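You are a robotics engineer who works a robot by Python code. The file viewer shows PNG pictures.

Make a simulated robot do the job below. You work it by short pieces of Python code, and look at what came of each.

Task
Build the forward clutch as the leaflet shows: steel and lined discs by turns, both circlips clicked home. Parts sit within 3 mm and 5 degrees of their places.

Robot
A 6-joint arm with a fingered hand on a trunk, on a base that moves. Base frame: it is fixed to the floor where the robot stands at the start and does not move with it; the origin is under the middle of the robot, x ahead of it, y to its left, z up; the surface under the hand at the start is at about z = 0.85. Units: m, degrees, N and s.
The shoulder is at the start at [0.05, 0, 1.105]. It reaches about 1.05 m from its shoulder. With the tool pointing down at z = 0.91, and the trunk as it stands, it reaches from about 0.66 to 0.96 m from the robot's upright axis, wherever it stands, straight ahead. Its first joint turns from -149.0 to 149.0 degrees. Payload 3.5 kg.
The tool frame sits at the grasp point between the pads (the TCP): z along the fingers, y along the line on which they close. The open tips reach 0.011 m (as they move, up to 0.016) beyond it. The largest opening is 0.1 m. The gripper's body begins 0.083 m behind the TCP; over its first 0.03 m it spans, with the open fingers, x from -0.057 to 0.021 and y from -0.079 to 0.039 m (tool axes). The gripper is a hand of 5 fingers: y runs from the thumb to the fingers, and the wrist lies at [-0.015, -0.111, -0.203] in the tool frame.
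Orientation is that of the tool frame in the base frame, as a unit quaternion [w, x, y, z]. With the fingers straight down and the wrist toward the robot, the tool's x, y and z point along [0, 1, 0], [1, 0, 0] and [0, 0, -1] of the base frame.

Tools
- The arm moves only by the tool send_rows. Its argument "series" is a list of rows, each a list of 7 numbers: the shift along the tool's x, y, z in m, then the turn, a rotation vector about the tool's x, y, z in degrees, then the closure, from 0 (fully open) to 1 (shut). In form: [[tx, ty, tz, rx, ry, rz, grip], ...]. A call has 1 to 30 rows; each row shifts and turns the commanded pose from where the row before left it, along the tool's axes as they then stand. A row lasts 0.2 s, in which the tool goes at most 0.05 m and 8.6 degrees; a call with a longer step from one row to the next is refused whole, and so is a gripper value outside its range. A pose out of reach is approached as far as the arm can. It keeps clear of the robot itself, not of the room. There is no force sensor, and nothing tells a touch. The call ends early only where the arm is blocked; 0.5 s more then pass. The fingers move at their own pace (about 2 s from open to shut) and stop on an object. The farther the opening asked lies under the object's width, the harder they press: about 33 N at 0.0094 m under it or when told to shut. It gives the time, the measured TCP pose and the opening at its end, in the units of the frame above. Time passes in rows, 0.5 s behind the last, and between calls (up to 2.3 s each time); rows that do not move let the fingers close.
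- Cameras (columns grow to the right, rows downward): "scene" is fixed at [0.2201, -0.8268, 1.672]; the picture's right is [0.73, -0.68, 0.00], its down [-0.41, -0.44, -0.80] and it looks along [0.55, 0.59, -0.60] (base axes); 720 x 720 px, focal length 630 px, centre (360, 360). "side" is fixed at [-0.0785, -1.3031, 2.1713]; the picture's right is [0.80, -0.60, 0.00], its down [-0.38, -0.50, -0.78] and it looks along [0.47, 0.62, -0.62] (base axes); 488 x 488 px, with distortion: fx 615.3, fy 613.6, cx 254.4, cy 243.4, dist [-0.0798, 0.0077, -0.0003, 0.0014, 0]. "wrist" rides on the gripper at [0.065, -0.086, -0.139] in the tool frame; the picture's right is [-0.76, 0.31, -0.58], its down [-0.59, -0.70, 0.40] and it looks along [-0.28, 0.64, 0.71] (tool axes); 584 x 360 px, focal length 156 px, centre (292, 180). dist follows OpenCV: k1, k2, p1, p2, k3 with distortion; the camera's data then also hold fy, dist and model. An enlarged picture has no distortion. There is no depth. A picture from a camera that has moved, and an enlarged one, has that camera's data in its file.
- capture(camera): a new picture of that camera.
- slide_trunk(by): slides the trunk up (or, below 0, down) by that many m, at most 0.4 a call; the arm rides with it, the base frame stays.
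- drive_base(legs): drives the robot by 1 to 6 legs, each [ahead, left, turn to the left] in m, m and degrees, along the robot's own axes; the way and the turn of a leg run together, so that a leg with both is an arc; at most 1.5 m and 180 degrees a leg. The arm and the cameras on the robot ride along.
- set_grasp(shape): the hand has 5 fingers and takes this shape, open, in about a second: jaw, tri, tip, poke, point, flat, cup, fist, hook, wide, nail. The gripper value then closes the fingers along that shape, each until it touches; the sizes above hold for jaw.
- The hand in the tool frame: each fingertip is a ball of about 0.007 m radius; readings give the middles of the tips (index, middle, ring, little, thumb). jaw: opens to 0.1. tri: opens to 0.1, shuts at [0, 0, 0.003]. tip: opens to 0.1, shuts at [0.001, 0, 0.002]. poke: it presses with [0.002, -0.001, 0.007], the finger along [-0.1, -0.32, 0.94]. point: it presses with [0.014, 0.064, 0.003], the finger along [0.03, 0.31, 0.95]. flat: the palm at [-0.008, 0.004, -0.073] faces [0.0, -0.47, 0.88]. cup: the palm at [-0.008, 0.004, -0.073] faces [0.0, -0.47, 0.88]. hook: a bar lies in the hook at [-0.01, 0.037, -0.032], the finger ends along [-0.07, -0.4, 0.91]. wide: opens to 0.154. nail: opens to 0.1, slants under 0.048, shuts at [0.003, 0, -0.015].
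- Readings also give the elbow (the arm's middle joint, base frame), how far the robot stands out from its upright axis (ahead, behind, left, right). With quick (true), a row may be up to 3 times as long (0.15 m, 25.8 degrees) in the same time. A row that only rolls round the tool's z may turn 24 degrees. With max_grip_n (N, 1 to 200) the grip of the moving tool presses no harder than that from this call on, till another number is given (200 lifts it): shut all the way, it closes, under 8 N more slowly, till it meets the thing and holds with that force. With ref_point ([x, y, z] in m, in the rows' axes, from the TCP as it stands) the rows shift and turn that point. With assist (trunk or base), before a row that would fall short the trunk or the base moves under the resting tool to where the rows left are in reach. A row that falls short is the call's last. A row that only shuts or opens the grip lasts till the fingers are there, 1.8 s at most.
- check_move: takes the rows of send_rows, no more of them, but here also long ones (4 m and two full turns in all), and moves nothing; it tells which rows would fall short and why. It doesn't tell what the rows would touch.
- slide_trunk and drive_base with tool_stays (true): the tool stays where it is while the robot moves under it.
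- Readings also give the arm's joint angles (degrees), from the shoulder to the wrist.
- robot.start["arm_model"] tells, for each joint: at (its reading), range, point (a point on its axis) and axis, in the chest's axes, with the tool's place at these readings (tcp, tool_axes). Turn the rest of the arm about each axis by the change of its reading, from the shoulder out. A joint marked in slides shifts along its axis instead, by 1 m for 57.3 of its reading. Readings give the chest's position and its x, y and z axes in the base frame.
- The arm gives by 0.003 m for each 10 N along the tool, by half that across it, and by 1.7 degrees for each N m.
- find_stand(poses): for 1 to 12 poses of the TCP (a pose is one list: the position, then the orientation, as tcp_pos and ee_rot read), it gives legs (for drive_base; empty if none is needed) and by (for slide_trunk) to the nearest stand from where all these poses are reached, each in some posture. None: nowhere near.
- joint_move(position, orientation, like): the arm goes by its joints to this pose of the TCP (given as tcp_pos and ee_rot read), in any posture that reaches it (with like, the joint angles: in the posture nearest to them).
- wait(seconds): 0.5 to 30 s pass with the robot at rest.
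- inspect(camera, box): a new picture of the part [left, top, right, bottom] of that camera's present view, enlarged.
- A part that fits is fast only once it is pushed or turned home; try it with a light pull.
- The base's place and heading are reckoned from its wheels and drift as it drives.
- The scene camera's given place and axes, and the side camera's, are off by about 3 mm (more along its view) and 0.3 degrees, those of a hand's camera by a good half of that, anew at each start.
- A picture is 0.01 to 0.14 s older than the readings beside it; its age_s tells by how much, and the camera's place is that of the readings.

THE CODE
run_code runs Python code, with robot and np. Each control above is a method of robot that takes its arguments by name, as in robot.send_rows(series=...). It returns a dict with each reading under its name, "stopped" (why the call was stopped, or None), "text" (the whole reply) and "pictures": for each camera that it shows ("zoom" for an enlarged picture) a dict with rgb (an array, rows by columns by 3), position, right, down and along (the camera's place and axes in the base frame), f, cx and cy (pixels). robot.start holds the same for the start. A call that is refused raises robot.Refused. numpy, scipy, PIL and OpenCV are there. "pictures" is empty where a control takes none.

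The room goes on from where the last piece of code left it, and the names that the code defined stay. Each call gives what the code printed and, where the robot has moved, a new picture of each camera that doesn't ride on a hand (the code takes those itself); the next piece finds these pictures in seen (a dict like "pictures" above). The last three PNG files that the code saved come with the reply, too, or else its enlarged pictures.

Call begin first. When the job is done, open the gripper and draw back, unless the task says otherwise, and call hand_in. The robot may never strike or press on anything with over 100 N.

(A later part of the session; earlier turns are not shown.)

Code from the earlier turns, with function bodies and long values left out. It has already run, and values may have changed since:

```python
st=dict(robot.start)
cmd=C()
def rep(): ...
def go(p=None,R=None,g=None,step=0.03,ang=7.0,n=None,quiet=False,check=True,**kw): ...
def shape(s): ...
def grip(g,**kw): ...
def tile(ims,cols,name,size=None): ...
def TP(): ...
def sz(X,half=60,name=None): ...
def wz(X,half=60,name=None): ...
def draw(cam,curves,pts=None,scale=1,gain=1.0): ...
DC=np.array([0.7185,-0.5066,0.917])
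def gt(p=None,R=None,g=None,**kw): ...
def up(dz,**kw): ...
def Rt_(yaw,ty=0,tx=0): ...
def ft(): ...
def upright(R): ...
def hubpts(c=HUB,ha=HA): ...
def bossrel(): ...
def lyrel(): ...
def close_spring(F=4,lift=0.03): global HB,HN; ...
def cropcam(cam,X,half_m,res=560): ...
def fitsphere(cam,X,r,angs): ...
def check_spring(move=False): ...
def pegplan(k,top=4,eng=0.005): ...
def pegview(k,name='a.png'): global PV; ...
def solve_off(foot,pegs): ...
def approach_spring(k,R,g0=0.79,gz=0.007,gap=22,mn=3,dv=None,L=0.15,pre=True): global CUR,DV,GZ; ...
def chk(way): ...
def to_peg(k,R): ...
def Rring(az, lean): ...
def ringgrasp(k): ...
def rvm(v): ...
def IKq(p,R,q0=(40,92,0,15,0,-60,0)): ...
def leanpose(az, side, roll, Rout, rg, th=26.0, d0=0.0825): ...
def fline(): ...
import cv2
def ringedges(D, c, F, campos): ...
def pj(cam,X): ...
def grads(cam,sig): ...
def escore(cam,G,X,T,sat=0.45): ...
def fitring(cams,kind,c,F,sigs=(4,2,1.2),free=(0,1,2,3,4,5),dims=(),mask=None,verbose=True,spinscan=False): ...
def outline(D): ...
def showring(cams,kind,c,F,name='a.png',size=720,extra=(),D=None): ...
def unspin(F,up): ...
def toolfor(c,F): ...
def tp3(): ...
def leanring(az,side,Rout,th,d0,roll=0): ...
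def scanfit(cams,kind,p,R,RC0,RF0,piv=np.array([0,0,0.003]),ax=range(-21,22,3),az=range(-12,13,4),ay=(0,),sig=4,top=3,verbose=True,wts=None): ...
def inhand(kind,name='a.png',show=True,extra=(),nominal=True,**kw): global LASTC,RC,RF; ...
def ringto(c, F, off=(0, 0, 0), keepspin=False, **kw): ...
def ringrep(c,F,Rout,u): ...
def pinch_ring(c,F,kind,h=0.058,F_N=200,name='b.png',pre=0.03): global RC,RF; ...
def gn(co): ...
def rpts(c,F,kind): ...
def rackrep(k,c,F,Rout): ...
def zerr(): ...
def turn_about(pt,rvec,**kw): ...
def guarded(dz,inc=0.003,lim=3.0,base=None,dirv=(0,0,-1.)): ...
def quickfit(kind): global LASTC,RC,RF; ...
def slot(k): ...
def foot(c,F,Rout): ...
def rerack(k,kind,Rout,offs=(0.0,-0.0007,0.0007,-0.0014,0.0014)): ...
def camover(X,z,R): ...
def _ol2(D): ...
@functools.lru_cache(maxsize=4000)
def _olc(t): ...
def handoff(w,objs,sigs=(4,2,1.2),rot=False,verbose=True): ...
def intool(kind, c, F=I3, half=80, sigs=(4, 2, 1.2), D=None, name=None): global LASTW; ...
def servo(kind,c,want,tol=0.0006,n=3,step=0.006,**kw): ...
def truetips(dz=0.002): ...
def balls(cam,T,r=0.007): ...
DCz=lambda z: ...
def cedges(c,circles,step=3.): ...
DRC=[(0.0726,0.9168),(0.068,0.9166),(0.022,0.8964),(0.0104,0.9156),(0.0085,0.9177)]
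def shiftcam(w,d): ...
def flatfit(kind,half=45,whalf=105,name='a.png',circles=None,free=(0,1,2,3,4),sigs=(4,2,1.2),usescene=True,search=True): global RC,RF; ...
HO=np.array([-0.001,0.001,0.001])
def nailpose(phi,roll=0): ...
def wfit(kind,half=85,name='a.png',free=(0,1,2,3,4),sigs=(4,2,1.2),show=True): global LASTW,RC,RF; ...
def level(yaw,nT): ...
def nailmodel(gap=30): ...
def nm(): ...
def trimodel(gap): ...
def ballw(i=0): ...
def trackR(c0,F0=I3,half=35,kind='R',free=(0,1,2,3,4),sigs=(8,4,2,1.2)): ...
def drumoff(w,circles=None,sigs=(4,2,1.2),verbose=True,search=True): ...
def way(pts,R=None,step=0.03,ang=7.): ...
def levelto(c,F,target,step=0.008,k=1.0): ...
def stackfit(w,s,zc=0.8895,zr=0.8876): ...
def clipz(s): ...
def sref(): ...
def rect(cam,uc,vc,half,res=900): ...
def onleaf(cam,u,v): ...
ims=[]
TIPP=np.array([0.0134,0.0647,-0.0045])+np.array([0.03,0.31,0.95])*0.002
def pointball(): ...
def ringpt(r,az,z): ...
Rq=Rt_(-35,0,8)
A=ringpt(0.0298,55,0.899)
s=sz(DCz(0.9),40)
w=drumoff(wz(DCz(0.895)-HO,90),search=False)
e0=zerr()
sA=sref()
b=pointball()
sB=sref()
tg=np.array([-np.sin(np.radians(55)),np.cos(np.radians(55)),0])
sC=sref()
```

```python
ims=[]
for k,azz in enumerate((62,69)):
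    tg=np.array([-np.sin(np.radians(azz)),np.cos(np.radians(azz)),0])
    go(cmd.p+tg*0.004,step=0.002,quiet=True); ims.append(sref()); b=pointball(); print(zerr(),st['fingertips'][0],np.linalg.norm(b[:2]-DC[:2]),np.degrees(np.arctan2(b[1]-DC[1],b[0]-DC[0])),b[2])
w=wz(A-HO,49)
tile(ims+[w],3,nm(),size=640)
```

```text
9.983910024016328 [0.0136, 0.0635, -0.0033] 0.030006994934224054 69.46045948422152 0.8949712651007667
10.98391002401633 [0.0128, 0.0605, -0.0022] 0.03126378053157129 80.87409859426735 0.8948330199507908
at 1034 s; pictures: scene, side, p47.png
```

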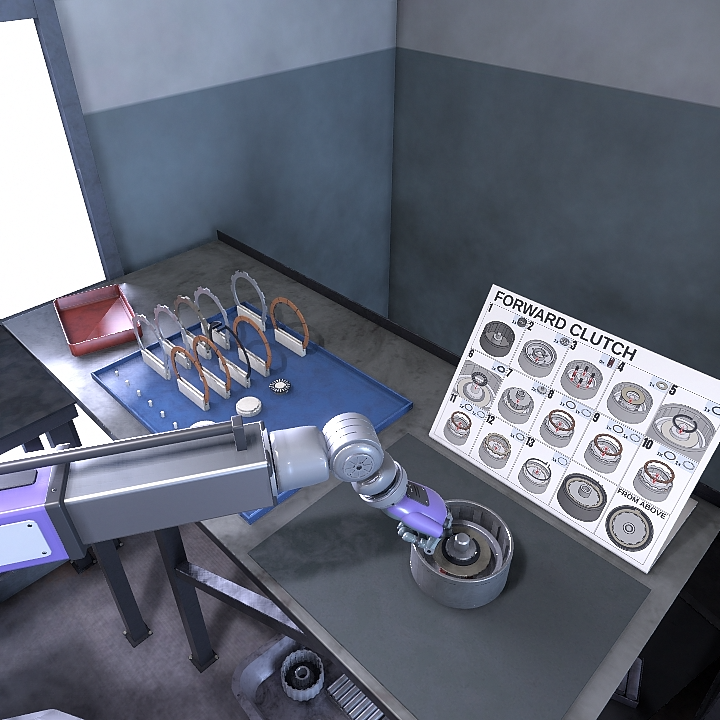

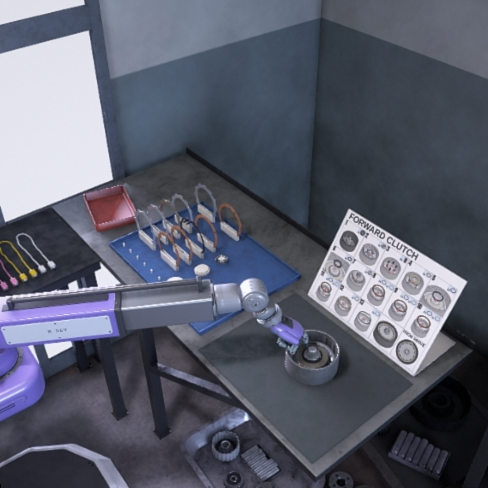

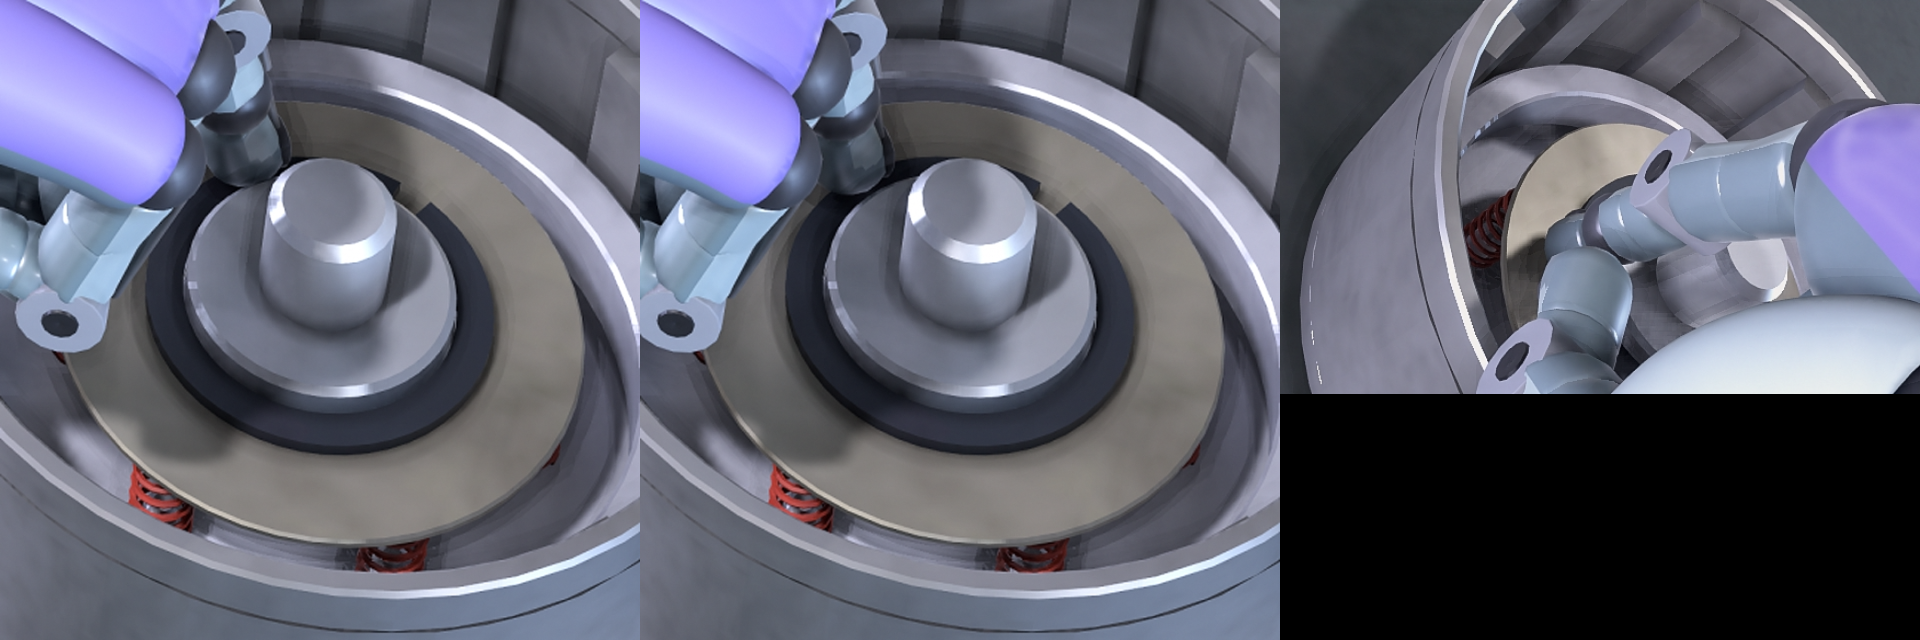

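```python
up(0.009,step=0.004,quiet=True)
def ppress(az,r=0.0292,lim=9,R=None,zc=0.897,maxn=9,inc=0.003,name=True):
    A=ringpt(r,az,zc)
    b=pointball(); go(cmd.p+np.r_[A[:2]-b[:2],zc+0.006-b[2]],step=0.006,quiet=True)
    w=drumoff(wz(DCz(0.895)-HO,90),search=False,verbose=False); b=pointball(); go(cmd.p+np.r_[A[:2]-b[:2],0]*0.8+[0,0,-0.004],step=0.003,quiet=True)
    e0=zerr(); s0=sref()
    for i in range(maxn):
        up(-inc,step=0.003,quiet=True); b=pointball(); ex=zerr()-e0
        print('  ex %.1f r %.1f az %.1f'%(ex,np.linalg.norm(b[:2]-DC[:2])*1000,np.degrees(np.arctan2(b[1]-DC[1],b[0]-DC[0]))),(np.array(st['fingertips'][0])*1000).round(1))
        if ex>lim or abs(st['fingertips'][0][1]-0.0647)>0.012: break
    return s0,sref()
a,b_=ppress(62)
tile([a,b_],2,nm()); rep()
```

```text
ex 1.1 r 29.2 az 61.5 [14.3 62.8 -3.9]
  ex 3.1 r 28.7 az 61.6 [14.3 62.8 -3.9]
  ex 5.2 r 28.4 az 61.0 [13.9 63.4 -2.8]
  ex 7.5 r 27.6 az 58.8 [13.7 63.7 -4.9]
  ex 9.7 r 29.1 az 59.2 [14.6 63.6 -4.4]
t 1041.1 tcp [ 0.6737 -0.4575  0.9011] err mm [-3.8 -0.7 17.3] rot err [-1.64 -1.6  -0.87] gap 0.0931 q [29.3, 90.7, 0.0, 11.7, -4.3, -59.8, 7.7] trunk [-0.6, 0.11] stop None
at 1041 s; pictures: scene, side, p48.png
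```

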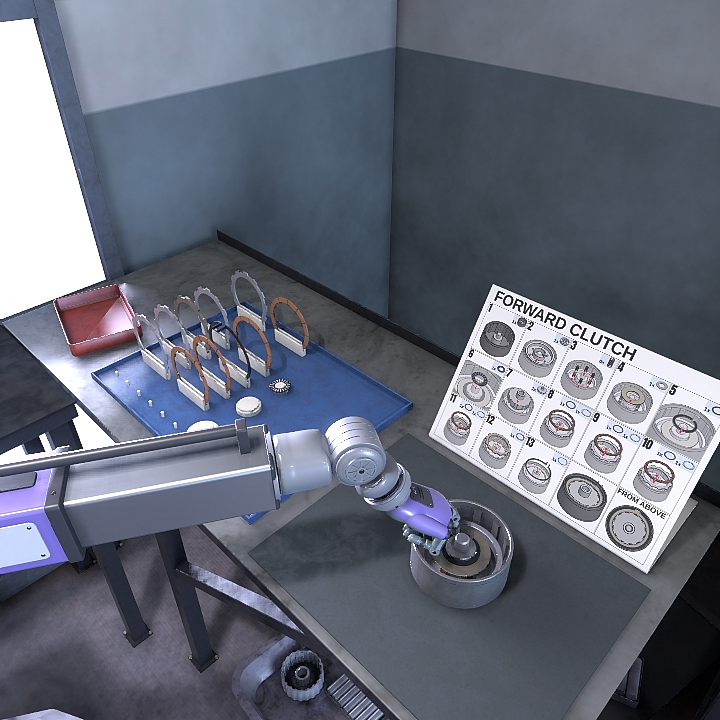

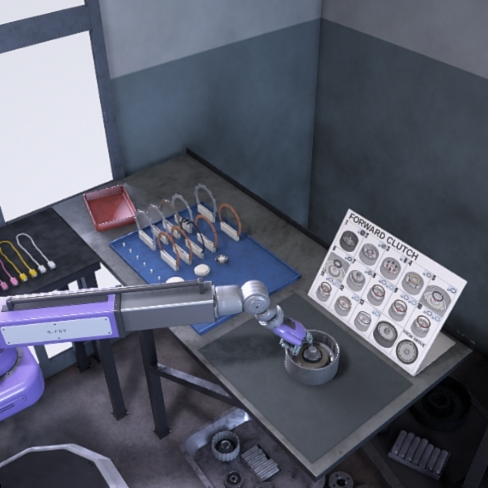

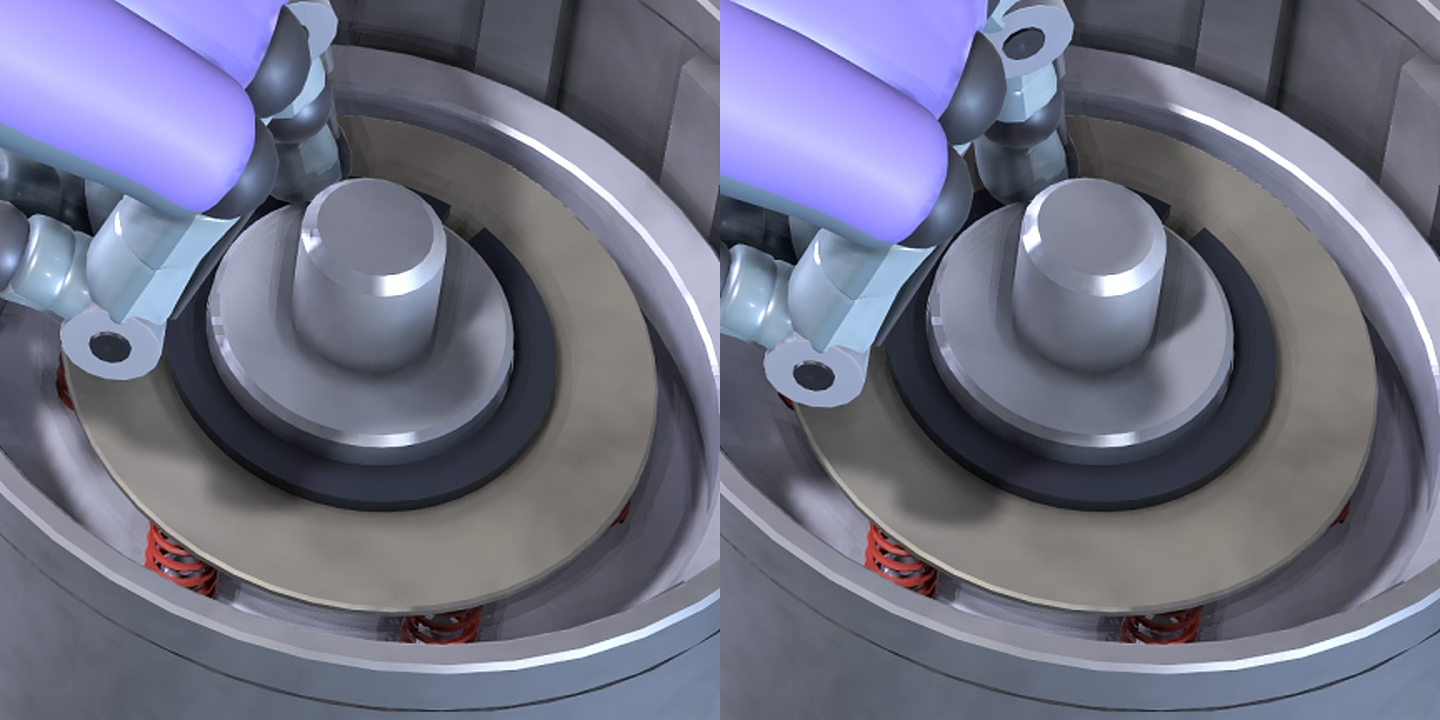

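```python
up(0.016,step=0.006,quiet=True); up(0.05,step=0.02,quiet=True)
shape('nail'); grip(0.47,max_grip_n=15); grip(0.47); print(st['finger_gap'],ft())
Rq=Rt_(-58,0,0)
gt(DCz(0.935)-HO-Rq@np.array([0.0005,-0.0005,0]),Rq,step=0.02,quiet=True)
gt(DCz(0.900)-HO-Rq@np.array([0.0005,-0.0005,0]),Rq,step=0.012,quiet=True)
w=drumoff(wz(DCz(0.895)-HO,100)); T=truetips()[[0,2]]; p,R=TP(); print('axis in tool',(R.T@(DCz(0.8885)-p-HO)*1000).round(1),zerr())
s=sz(DCz(0.9),45)
tile([draw(s,[balls(s,T)]),draw(w,[balls(w,T),cedges(DC,DRC)[0]],scale=1.5)],2,nm())
```

```text
0.0529 [[0.6, 33.1, -10.0], [1.1, -34.4, -10.9]]
HO [-1.5  0.5  3. ] score 0.707
axis in tool [ 1.6 -0.2 14.4] 8.396400064176968
at 1049 s; pictures: scene, side, p49.png
```

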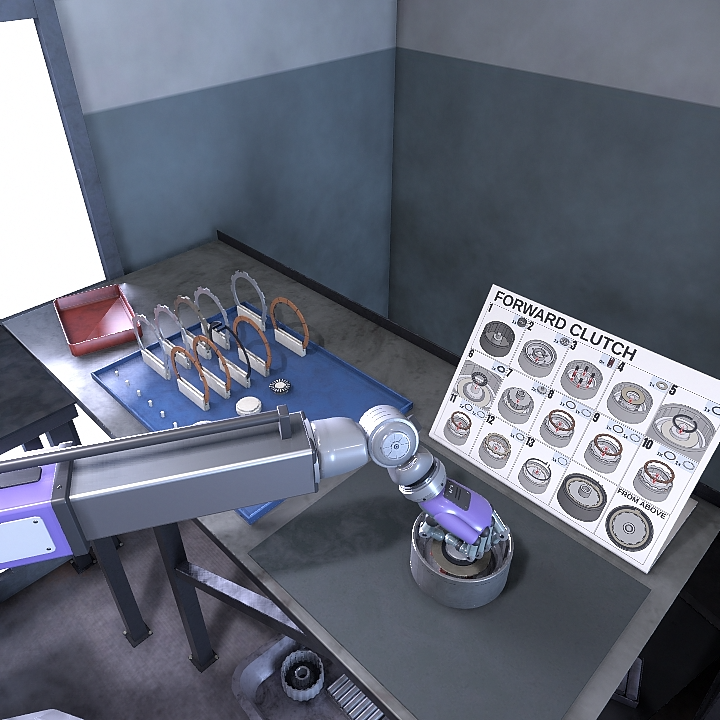

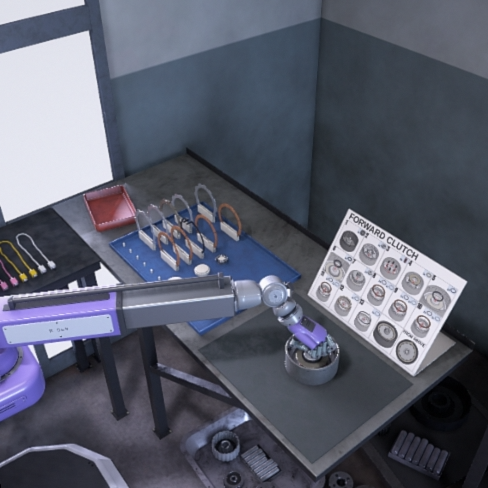

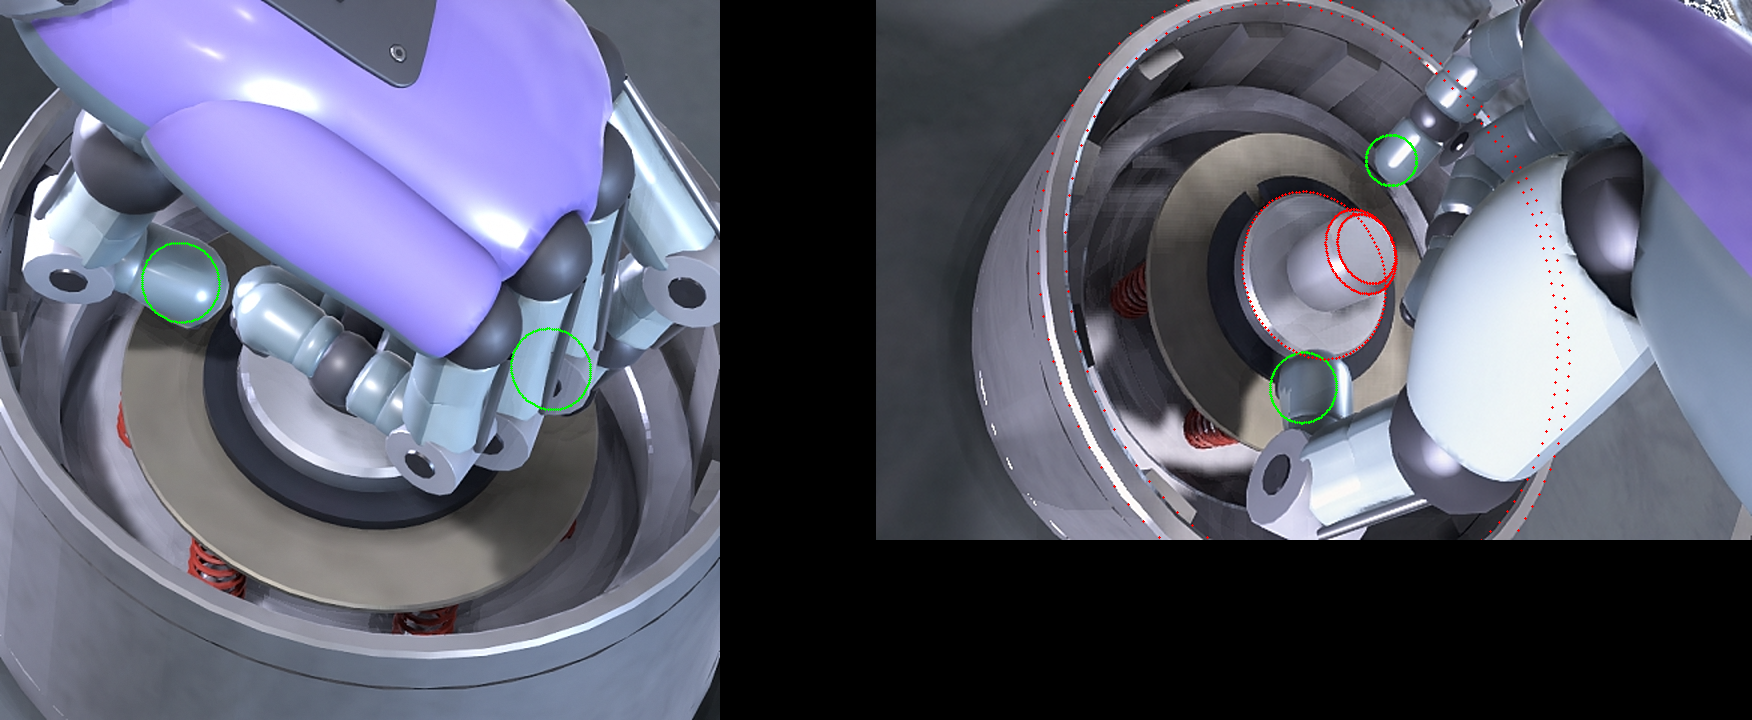

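```python
Rq=Rt_(-58,-11,0); WANT=np.array([0.0045,-0.0005,-0.001])   # retainer top centre in tool
p,R=TP(); go(cmd.p+DCz(0.8885+0.008)-Rq@WANT-(p+HO),Rq,step=0.004,ang=4,quiet=True)
w=drumoff(wz(DCz(0.895)-HO,100),search=False); p,R=TP(); e=DCz(0.8885)-R@WANT-(p+HO); print(e,zerr())
go(cmd.p+np.r_[e[:2]*0.8,e[2]+0.003],step=0.003,quiet=True); e0=zerr(); print(ft())
for i in range(3):
    up(-0.002,step=0.002,quiet=True); print('%.1f'%(zerr()-e0),ft(),st['fingertips'][1])
s=sref(); w=wz(DCz(0.895)-HO,60)
tile([s,cv2.resize(w['rgb'],None,fx=1.6,fy=1.6)],2,nm())
```

```text
HO [-1.7  0.9  3.9] score 0.651
[ 0.0006  0.0001 -0.0091] 8.687739739856926
[[0.6, 33.1, -10.0], [1.1, -34.4, -10.9]]
1.7 [[0.6, 33.1, -10.0], [1.1, -34.4, -10.9]] [-0.0092, -0.0119, -0.0347]
3.4 [[0.6, 33.1, -10.0], [1.1, -34.4, -10.9]] [-0.0092, -0.0119, -0.0347]
5.4 [[0.6, 33.1, -10.0], [0.3, -35.0, -9.9]] [-0.0092, -0.0119, -0.0347]
at 1053 s; pictures: scene, side, p50.png
```

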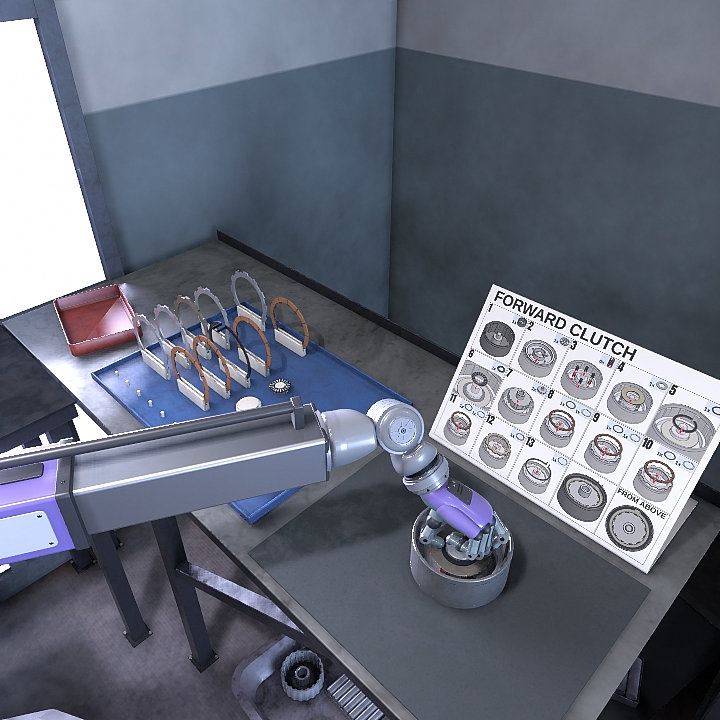

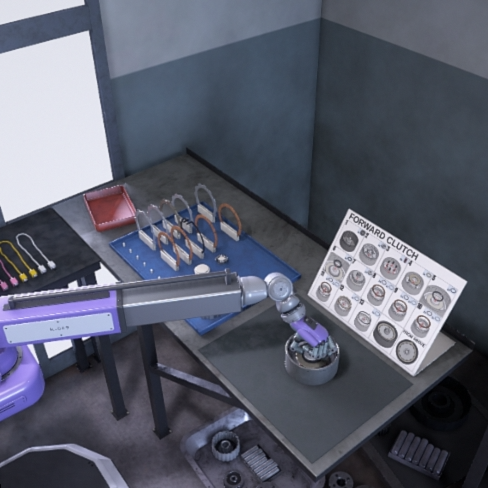

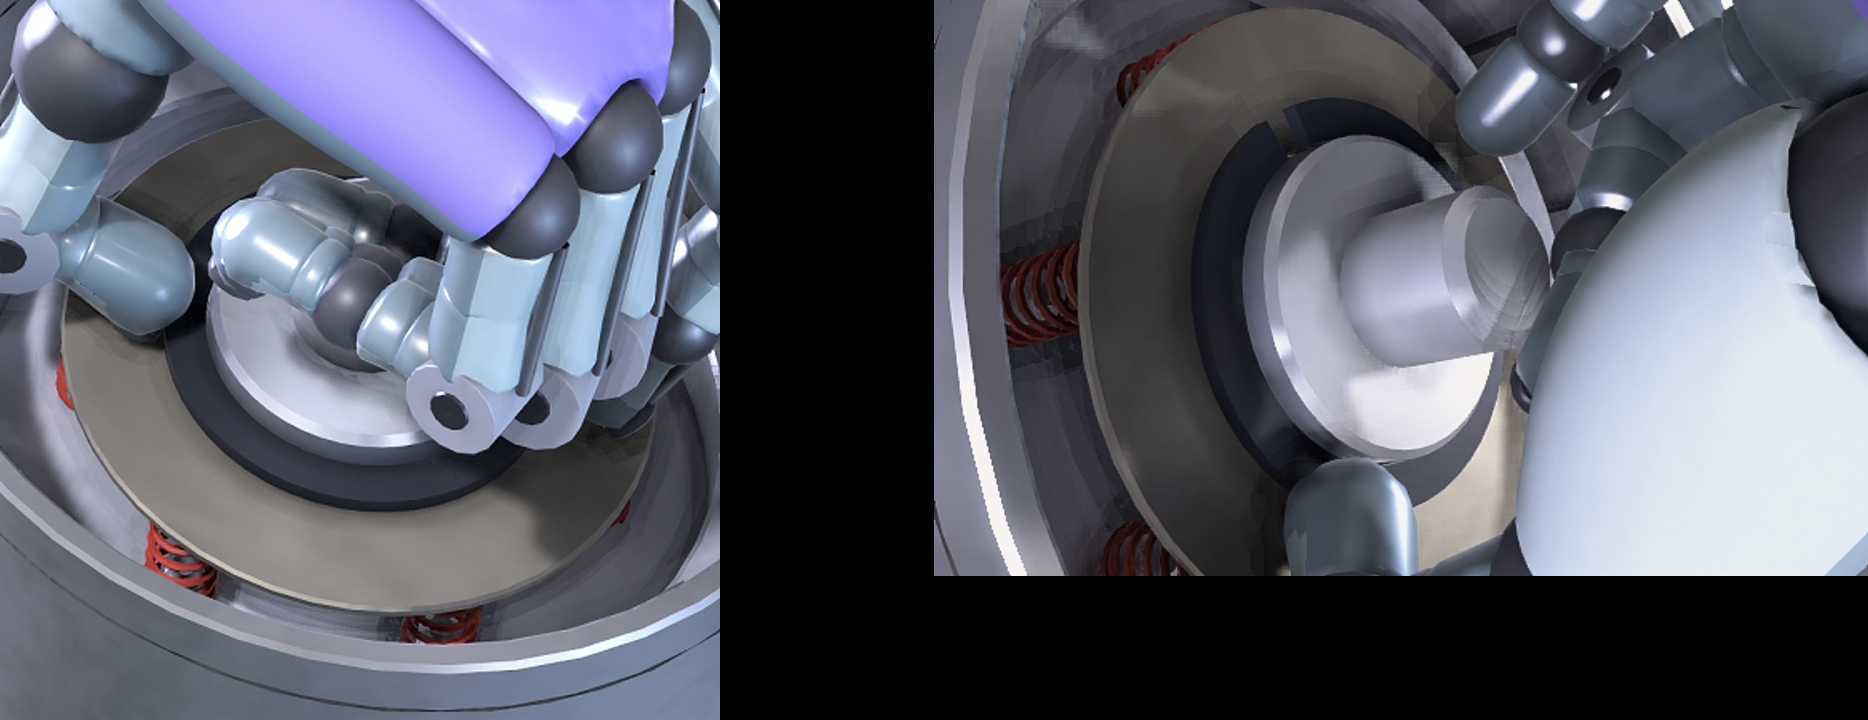

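```python
up(0.003,step=0.002,quiet=True); print('%.1f'%(zerr()-e0),ft()); rep()
s=sz(DCz(0.9),58); w=drumoff(wz(DCz(0.895)-HO,125),search=False); T=truetips()[[0,2]]; print(T)
tile([draw(s,[],gain=1.3),draw(w,[],scale=1.7,gain=1.4)],2,nm())
```

```text
3.7 [[0.6, 33.1, -10.0], [0.9, -34.9, -11.1]]
t 1053.6 tcp [ 0.7148 -0.5109  0.8932] err mm [-4.4 -1.8 13.1] rot err [-1.11 -0.   -0.9 ] gap 0.0526 q [25.1, 89.1, 0.0, 15.6, -31.7, -64.3, 37.5] trunk [-0.6, 0.11] stop None
HO [-2.6  0.6  5.7] score 0.768
[[ 0.7335 -0.5365  0.9004]
 [ 0.6984 -0.4783  0.9008]]
at 1054 s; pictures: scene, side, p51.png
```

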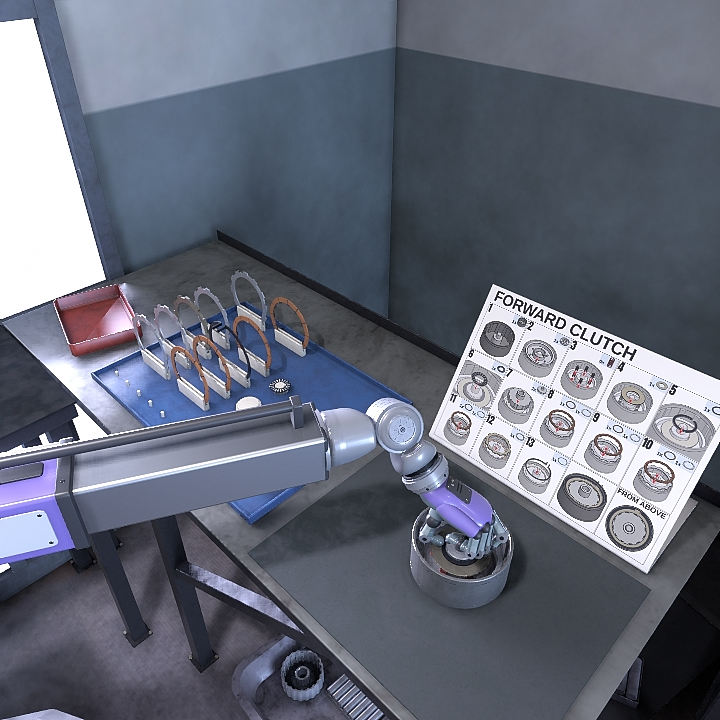

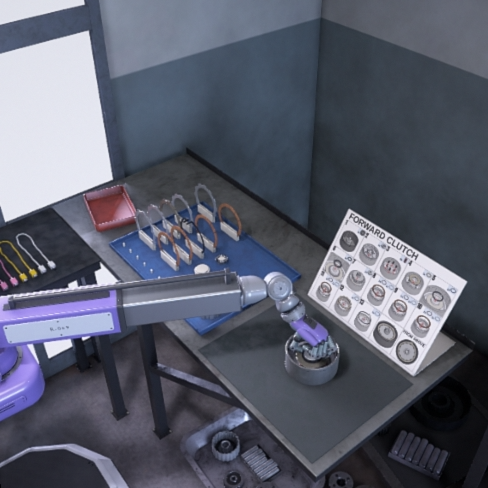

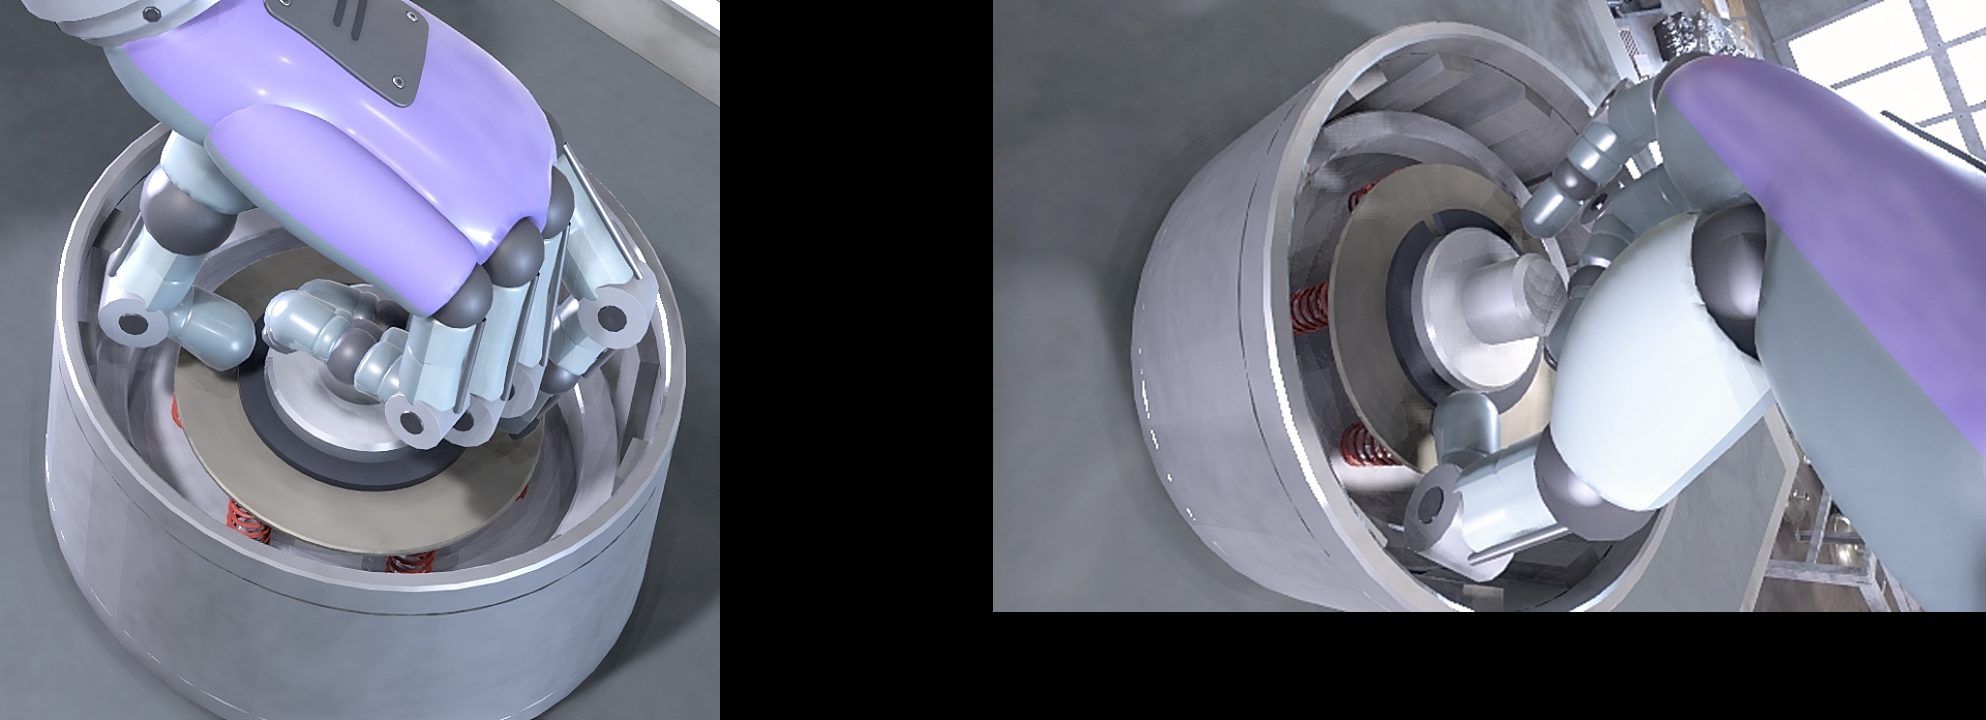

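```python
up(0.009,step=0.004,quiet=True); grip(0.43); print(st['finger_gap'],ft()); e0=zerr()
w=drumoff(wz(DCz(0.895)-HO,110),search=False); T=truetips()[[0,2]]; print(T,e0)
mid=T.mean(0); tgt=DC[:2]-cmd.R[:2,0]*0.0035
go(cmd.p+np.r_[tgt-mid[:2],0]*0.8,quiet=True)
for i in range(5):
    up(-0.002,step=0.002,quiet=True); ex=zerr()-e0; print('%.1f'%ex,ft(),truetips()[[0,2],2].round(4))
    if ex>2.5: break
s=sz(DCz(0.9),50); w=drumoff(wz(DCz(0.895)-HO,70),search=False); print(truetips()[[0,2]])
tile([draw(s,[],gain=1.3),draw(w,[],scale=1.7,gain=1.4)],2,nm())
```

```text
0.057 [[-0.6, 36.1, -6.8], [-0.1, -36.2, -8.0]]
HO [-1.9 -0.   2.8] score 0.681
[[ 0.734  -0.5409  0.9008]
 [ 0.6969 -0.4789  0.9014]] 7.667225503771524
-1.2 [[-0.6, 36.1, -6.8], [-0.1, -36.2, -8.0]] [0.8982 0.8988]
0.7 [[-0.6, 36.1, -6.8], [-0.1, -36.2, -8.0]] [0.8971 0.8978]
1.8 [[-0.6, 36.1, -6.8], [-0.1, -36.2, -8.0]] [0.8957 0.8963]
3.7 [[-0.6, 36.1, -6.8], [-0.1, -36.2, -8.0]] [0.8946 0.8953]
HO [-1.6  0.5  4.7] score 0.569
[[ 0.7346 -0.5397  0.8966]
 [ 0.6974 -0.4776  0.8972]]
at 1058 s; pictures: scene, side, p52.png
```

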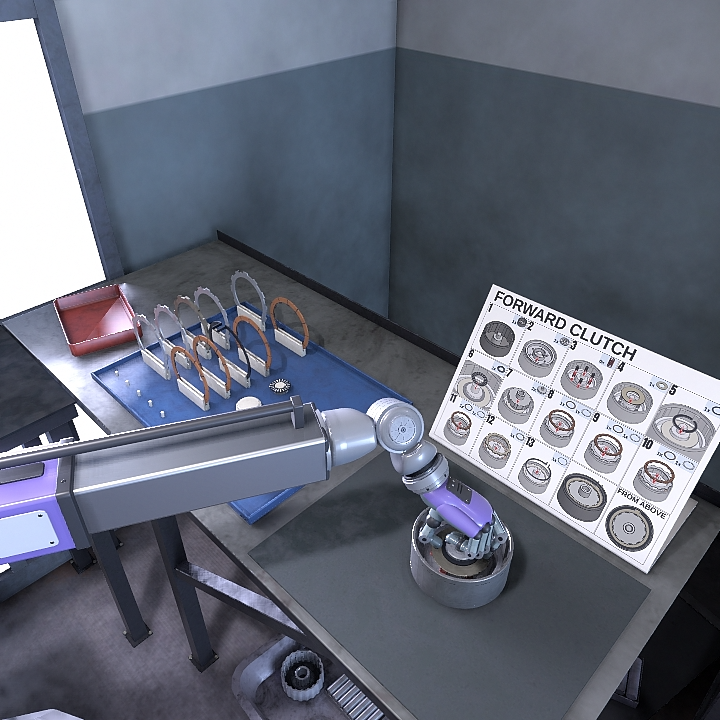

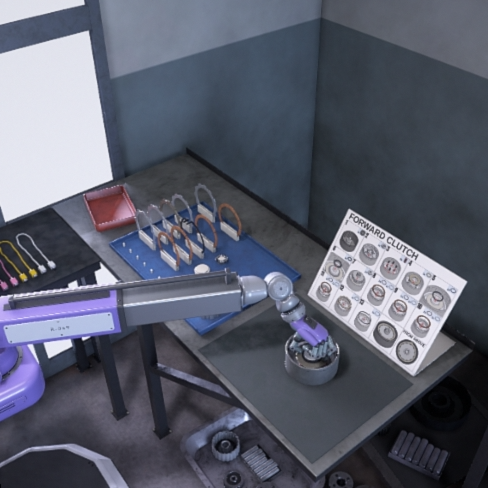

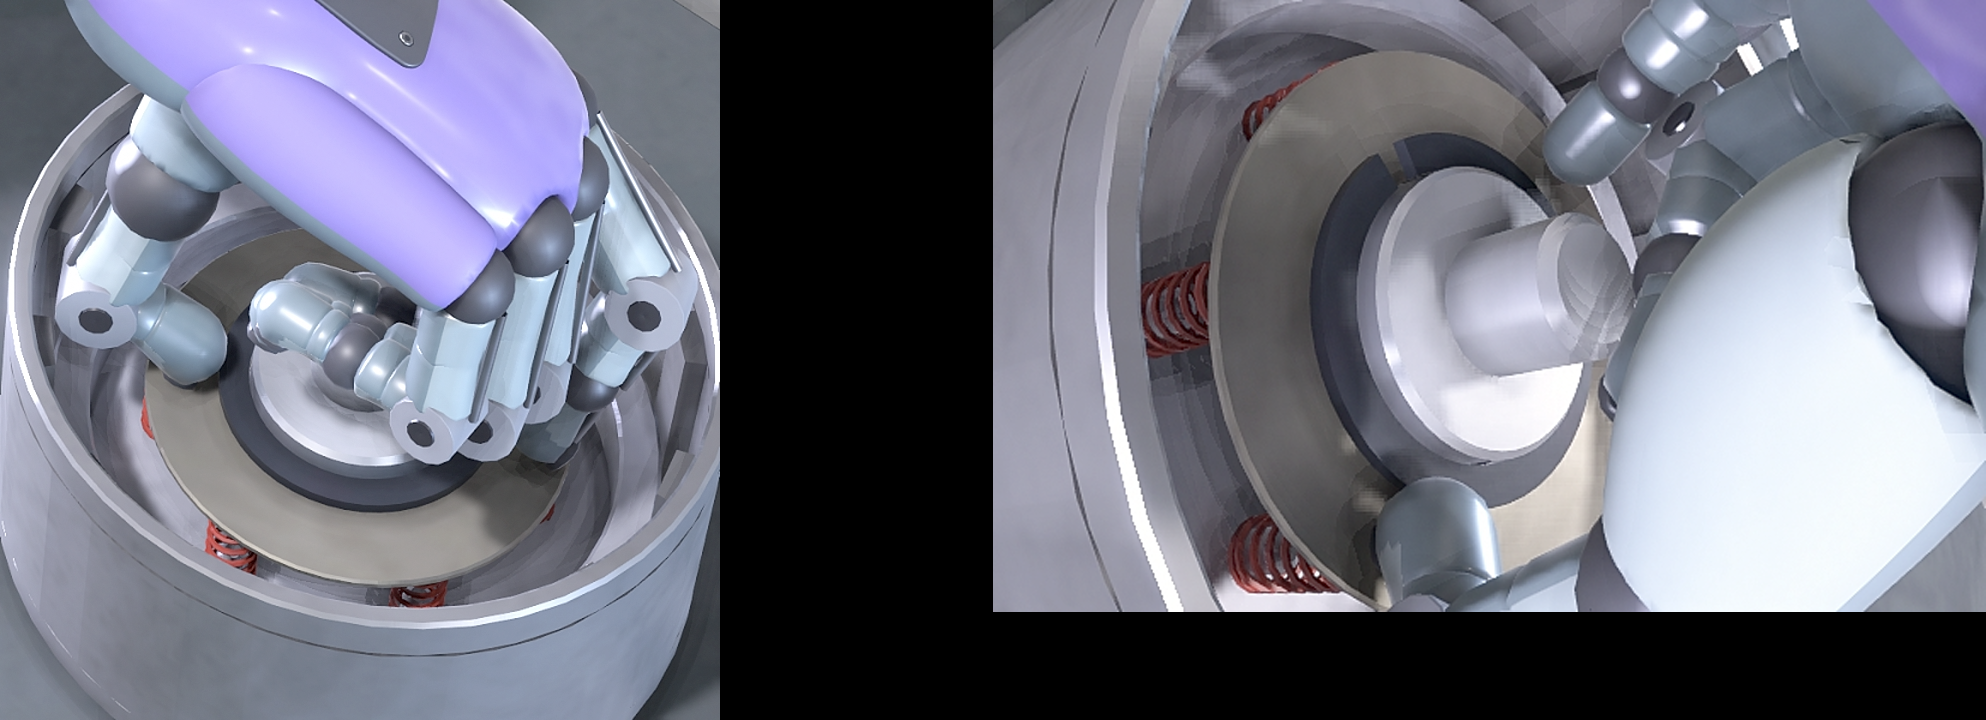

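```python
go(cmd.p+[0,0,-0.0015],g=0.475,n=2,quiet=True); print('%.1f'%(zerr()-e0),ft())
go(cmd.p+[0,0,-0.002],g=0.52,n=2,quiet=True,max_grip_n=8); print('%.1f'%(zerr()-e0),ft())
grip(1.0,max_grip_n=8); print('%.1f'%(zerr()-e0),ft(),st['finger_gap'])
ims=[sref()]; print(clipz(ims[0]))
for i in range(4):
    up(0.003,step=0.002,quiet=True); s=sref(); ims.append(s); cz=clipz(s); print('%.1f'%(zerr()-e0),ft(),st['finger_gap'],[(float(a),float(b)) for a,b in cz])
    if cz[0][1]<0.6 or cz[0][0]>1.9 or zerr()-e0<-4: break
tile([ims[0],ims[-2],ims[-1]],3,nm(),size=640)
```

```text
3.9 [[0.5, 27.2, -9.5], [-1.2, -31.9, -8.8]]
4.7 [[0.9, 28.0, -9.8], [-0.8, -30.2, -10.5]]
4.2 [[0.9, 28.0, -9.8], [-0.8, -30.2, -10.5]] 0.0536
[(np.float64(1.0), np.float64(0.92)), (np.float64(-0.0), np.float64(0.88))]
1.4 [[0.9, 28.0, -9.8], [-1.1, -31.2, -10.0]] 0.0542 [(1.0, 0.92), (-0.0, 0.88)]
-1.3 [[0.9, 28.0, -9.8], [0.5, -32.1, -9.9]] 0.0543 [(1.0, 0.92), (-0.0, 0.88)]
1.1 [[1.6, 24.6, -14.0], [0.5, -24.7, -13.0]] 0.0368 [(1.2, 0.94), (-0.0, 0.87)]
-1.6 [[3.2, 14.2, -14.4], [2.5, -16.8, -14.9]] 0.015 [(1.2, 0.95), (-0.0, 0.88)]
at 1065 s; pictures: scene, side, p53.png
```

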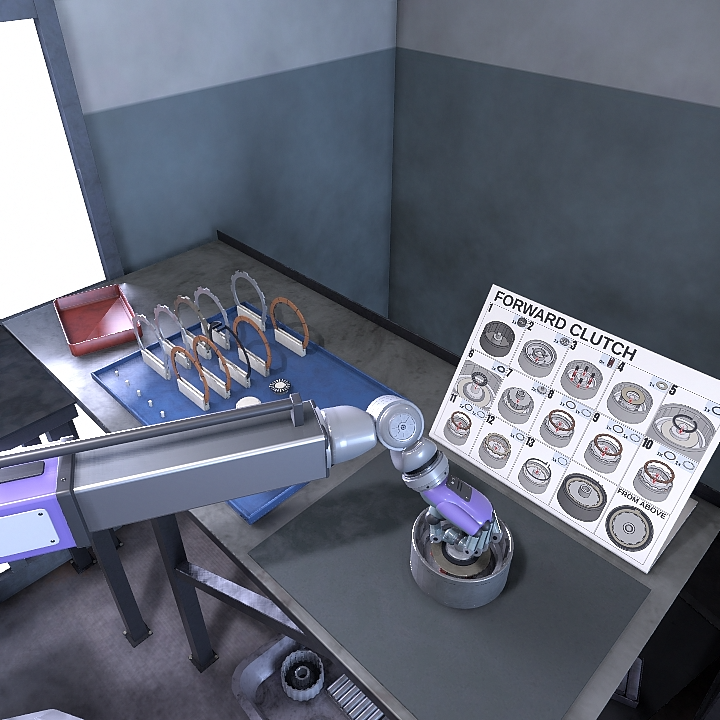

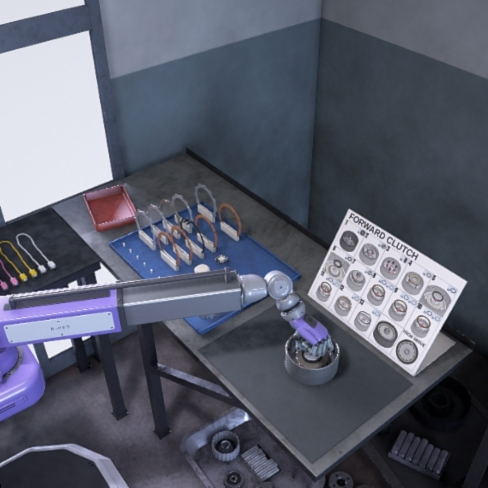

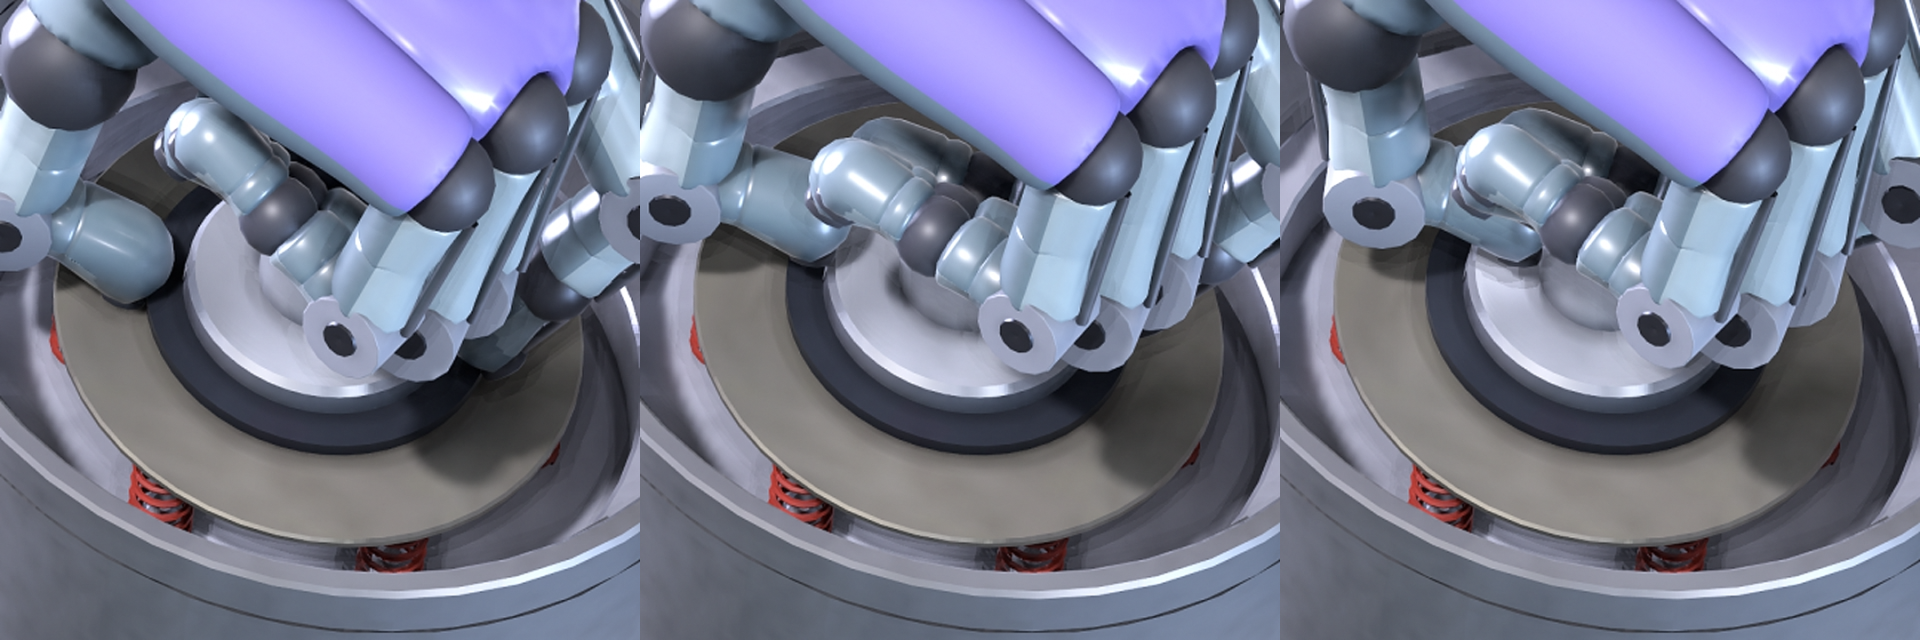

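```python
grip(0.42,max_grip_n=15); grip(0.42); print(ft())
Rq=Rt_(-58,-9,3.5)
T=truetips()[[0,2]]; mid=T.mean(0); p,R=TP(); m_t=R.T@(mid-p-HO)
tgt=np.r_[DC[:2]-Rq[:2,0]*0.004,0.903]
go(cmd.p+tgt-Rq@m_t-(p+HO),Rq,step=0.004,ang=3,quiet=True); e0=zerr()
w=drumoff(wz(DCz(0.895)-HO,110),search=False); T=truetips()[[0,2]]; print(T,e0)
mid=T.mean(0); go(cmd.p+np.r_[tgt[:2]-mid[:2],0]*0.8,quiet=True)
for i in range(7):
    up(-0.002,step=0.002,quiet=True); ex=zerr()-e0; print('%.1f'%ex,ft(),truetips()[[0,2],2].round(4))
    if ex>3.2: break
s=sz(DCz(0.9),50); w=drumoff(wz(DCz(0.895)-HO,70),search=False); print(truetips()[[0,2]])
tile([draw(s,[],gain=1.3),draw(w,[],scale=1.7,gain=1.4)],2,nm())
```

```text
[[-0.8, 35.4, -7.1], [0.4, -36.8, -6.6]]
HO [-1.9  0.5  2.6] score 0.692
[[ 0.7326 -0.5397  0.8991]
 [ 0.6958 -0.4777  0.9024]] 7.891737862151027
-0.9 [[-0.8, 35.4, -7.1], [0.4, -36.8, -6.6]] [0.8966 0.8999]
0.6 [[-0.8, 35.4, -7.1], [0.4, -36.8, -6.6]] [0.8954 0.8987]
2.6 [[-0.8, 35.4, -7.1], [0.4, -36.8, -6.6]] [0.8945 0.8976]
3.9 [[-0.8, 35.4, -7.1], [0.4, -36.8, -6.6]] [0.8932 0.8962]
HO [-1.7  1.3  6. ] score 0.570
[[ 0.7336 -0.5389  0.8966]
 [ 0.6968 -0.4769  0.8995]]
at 1071 s; pictures: scene, side, p54.png
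```

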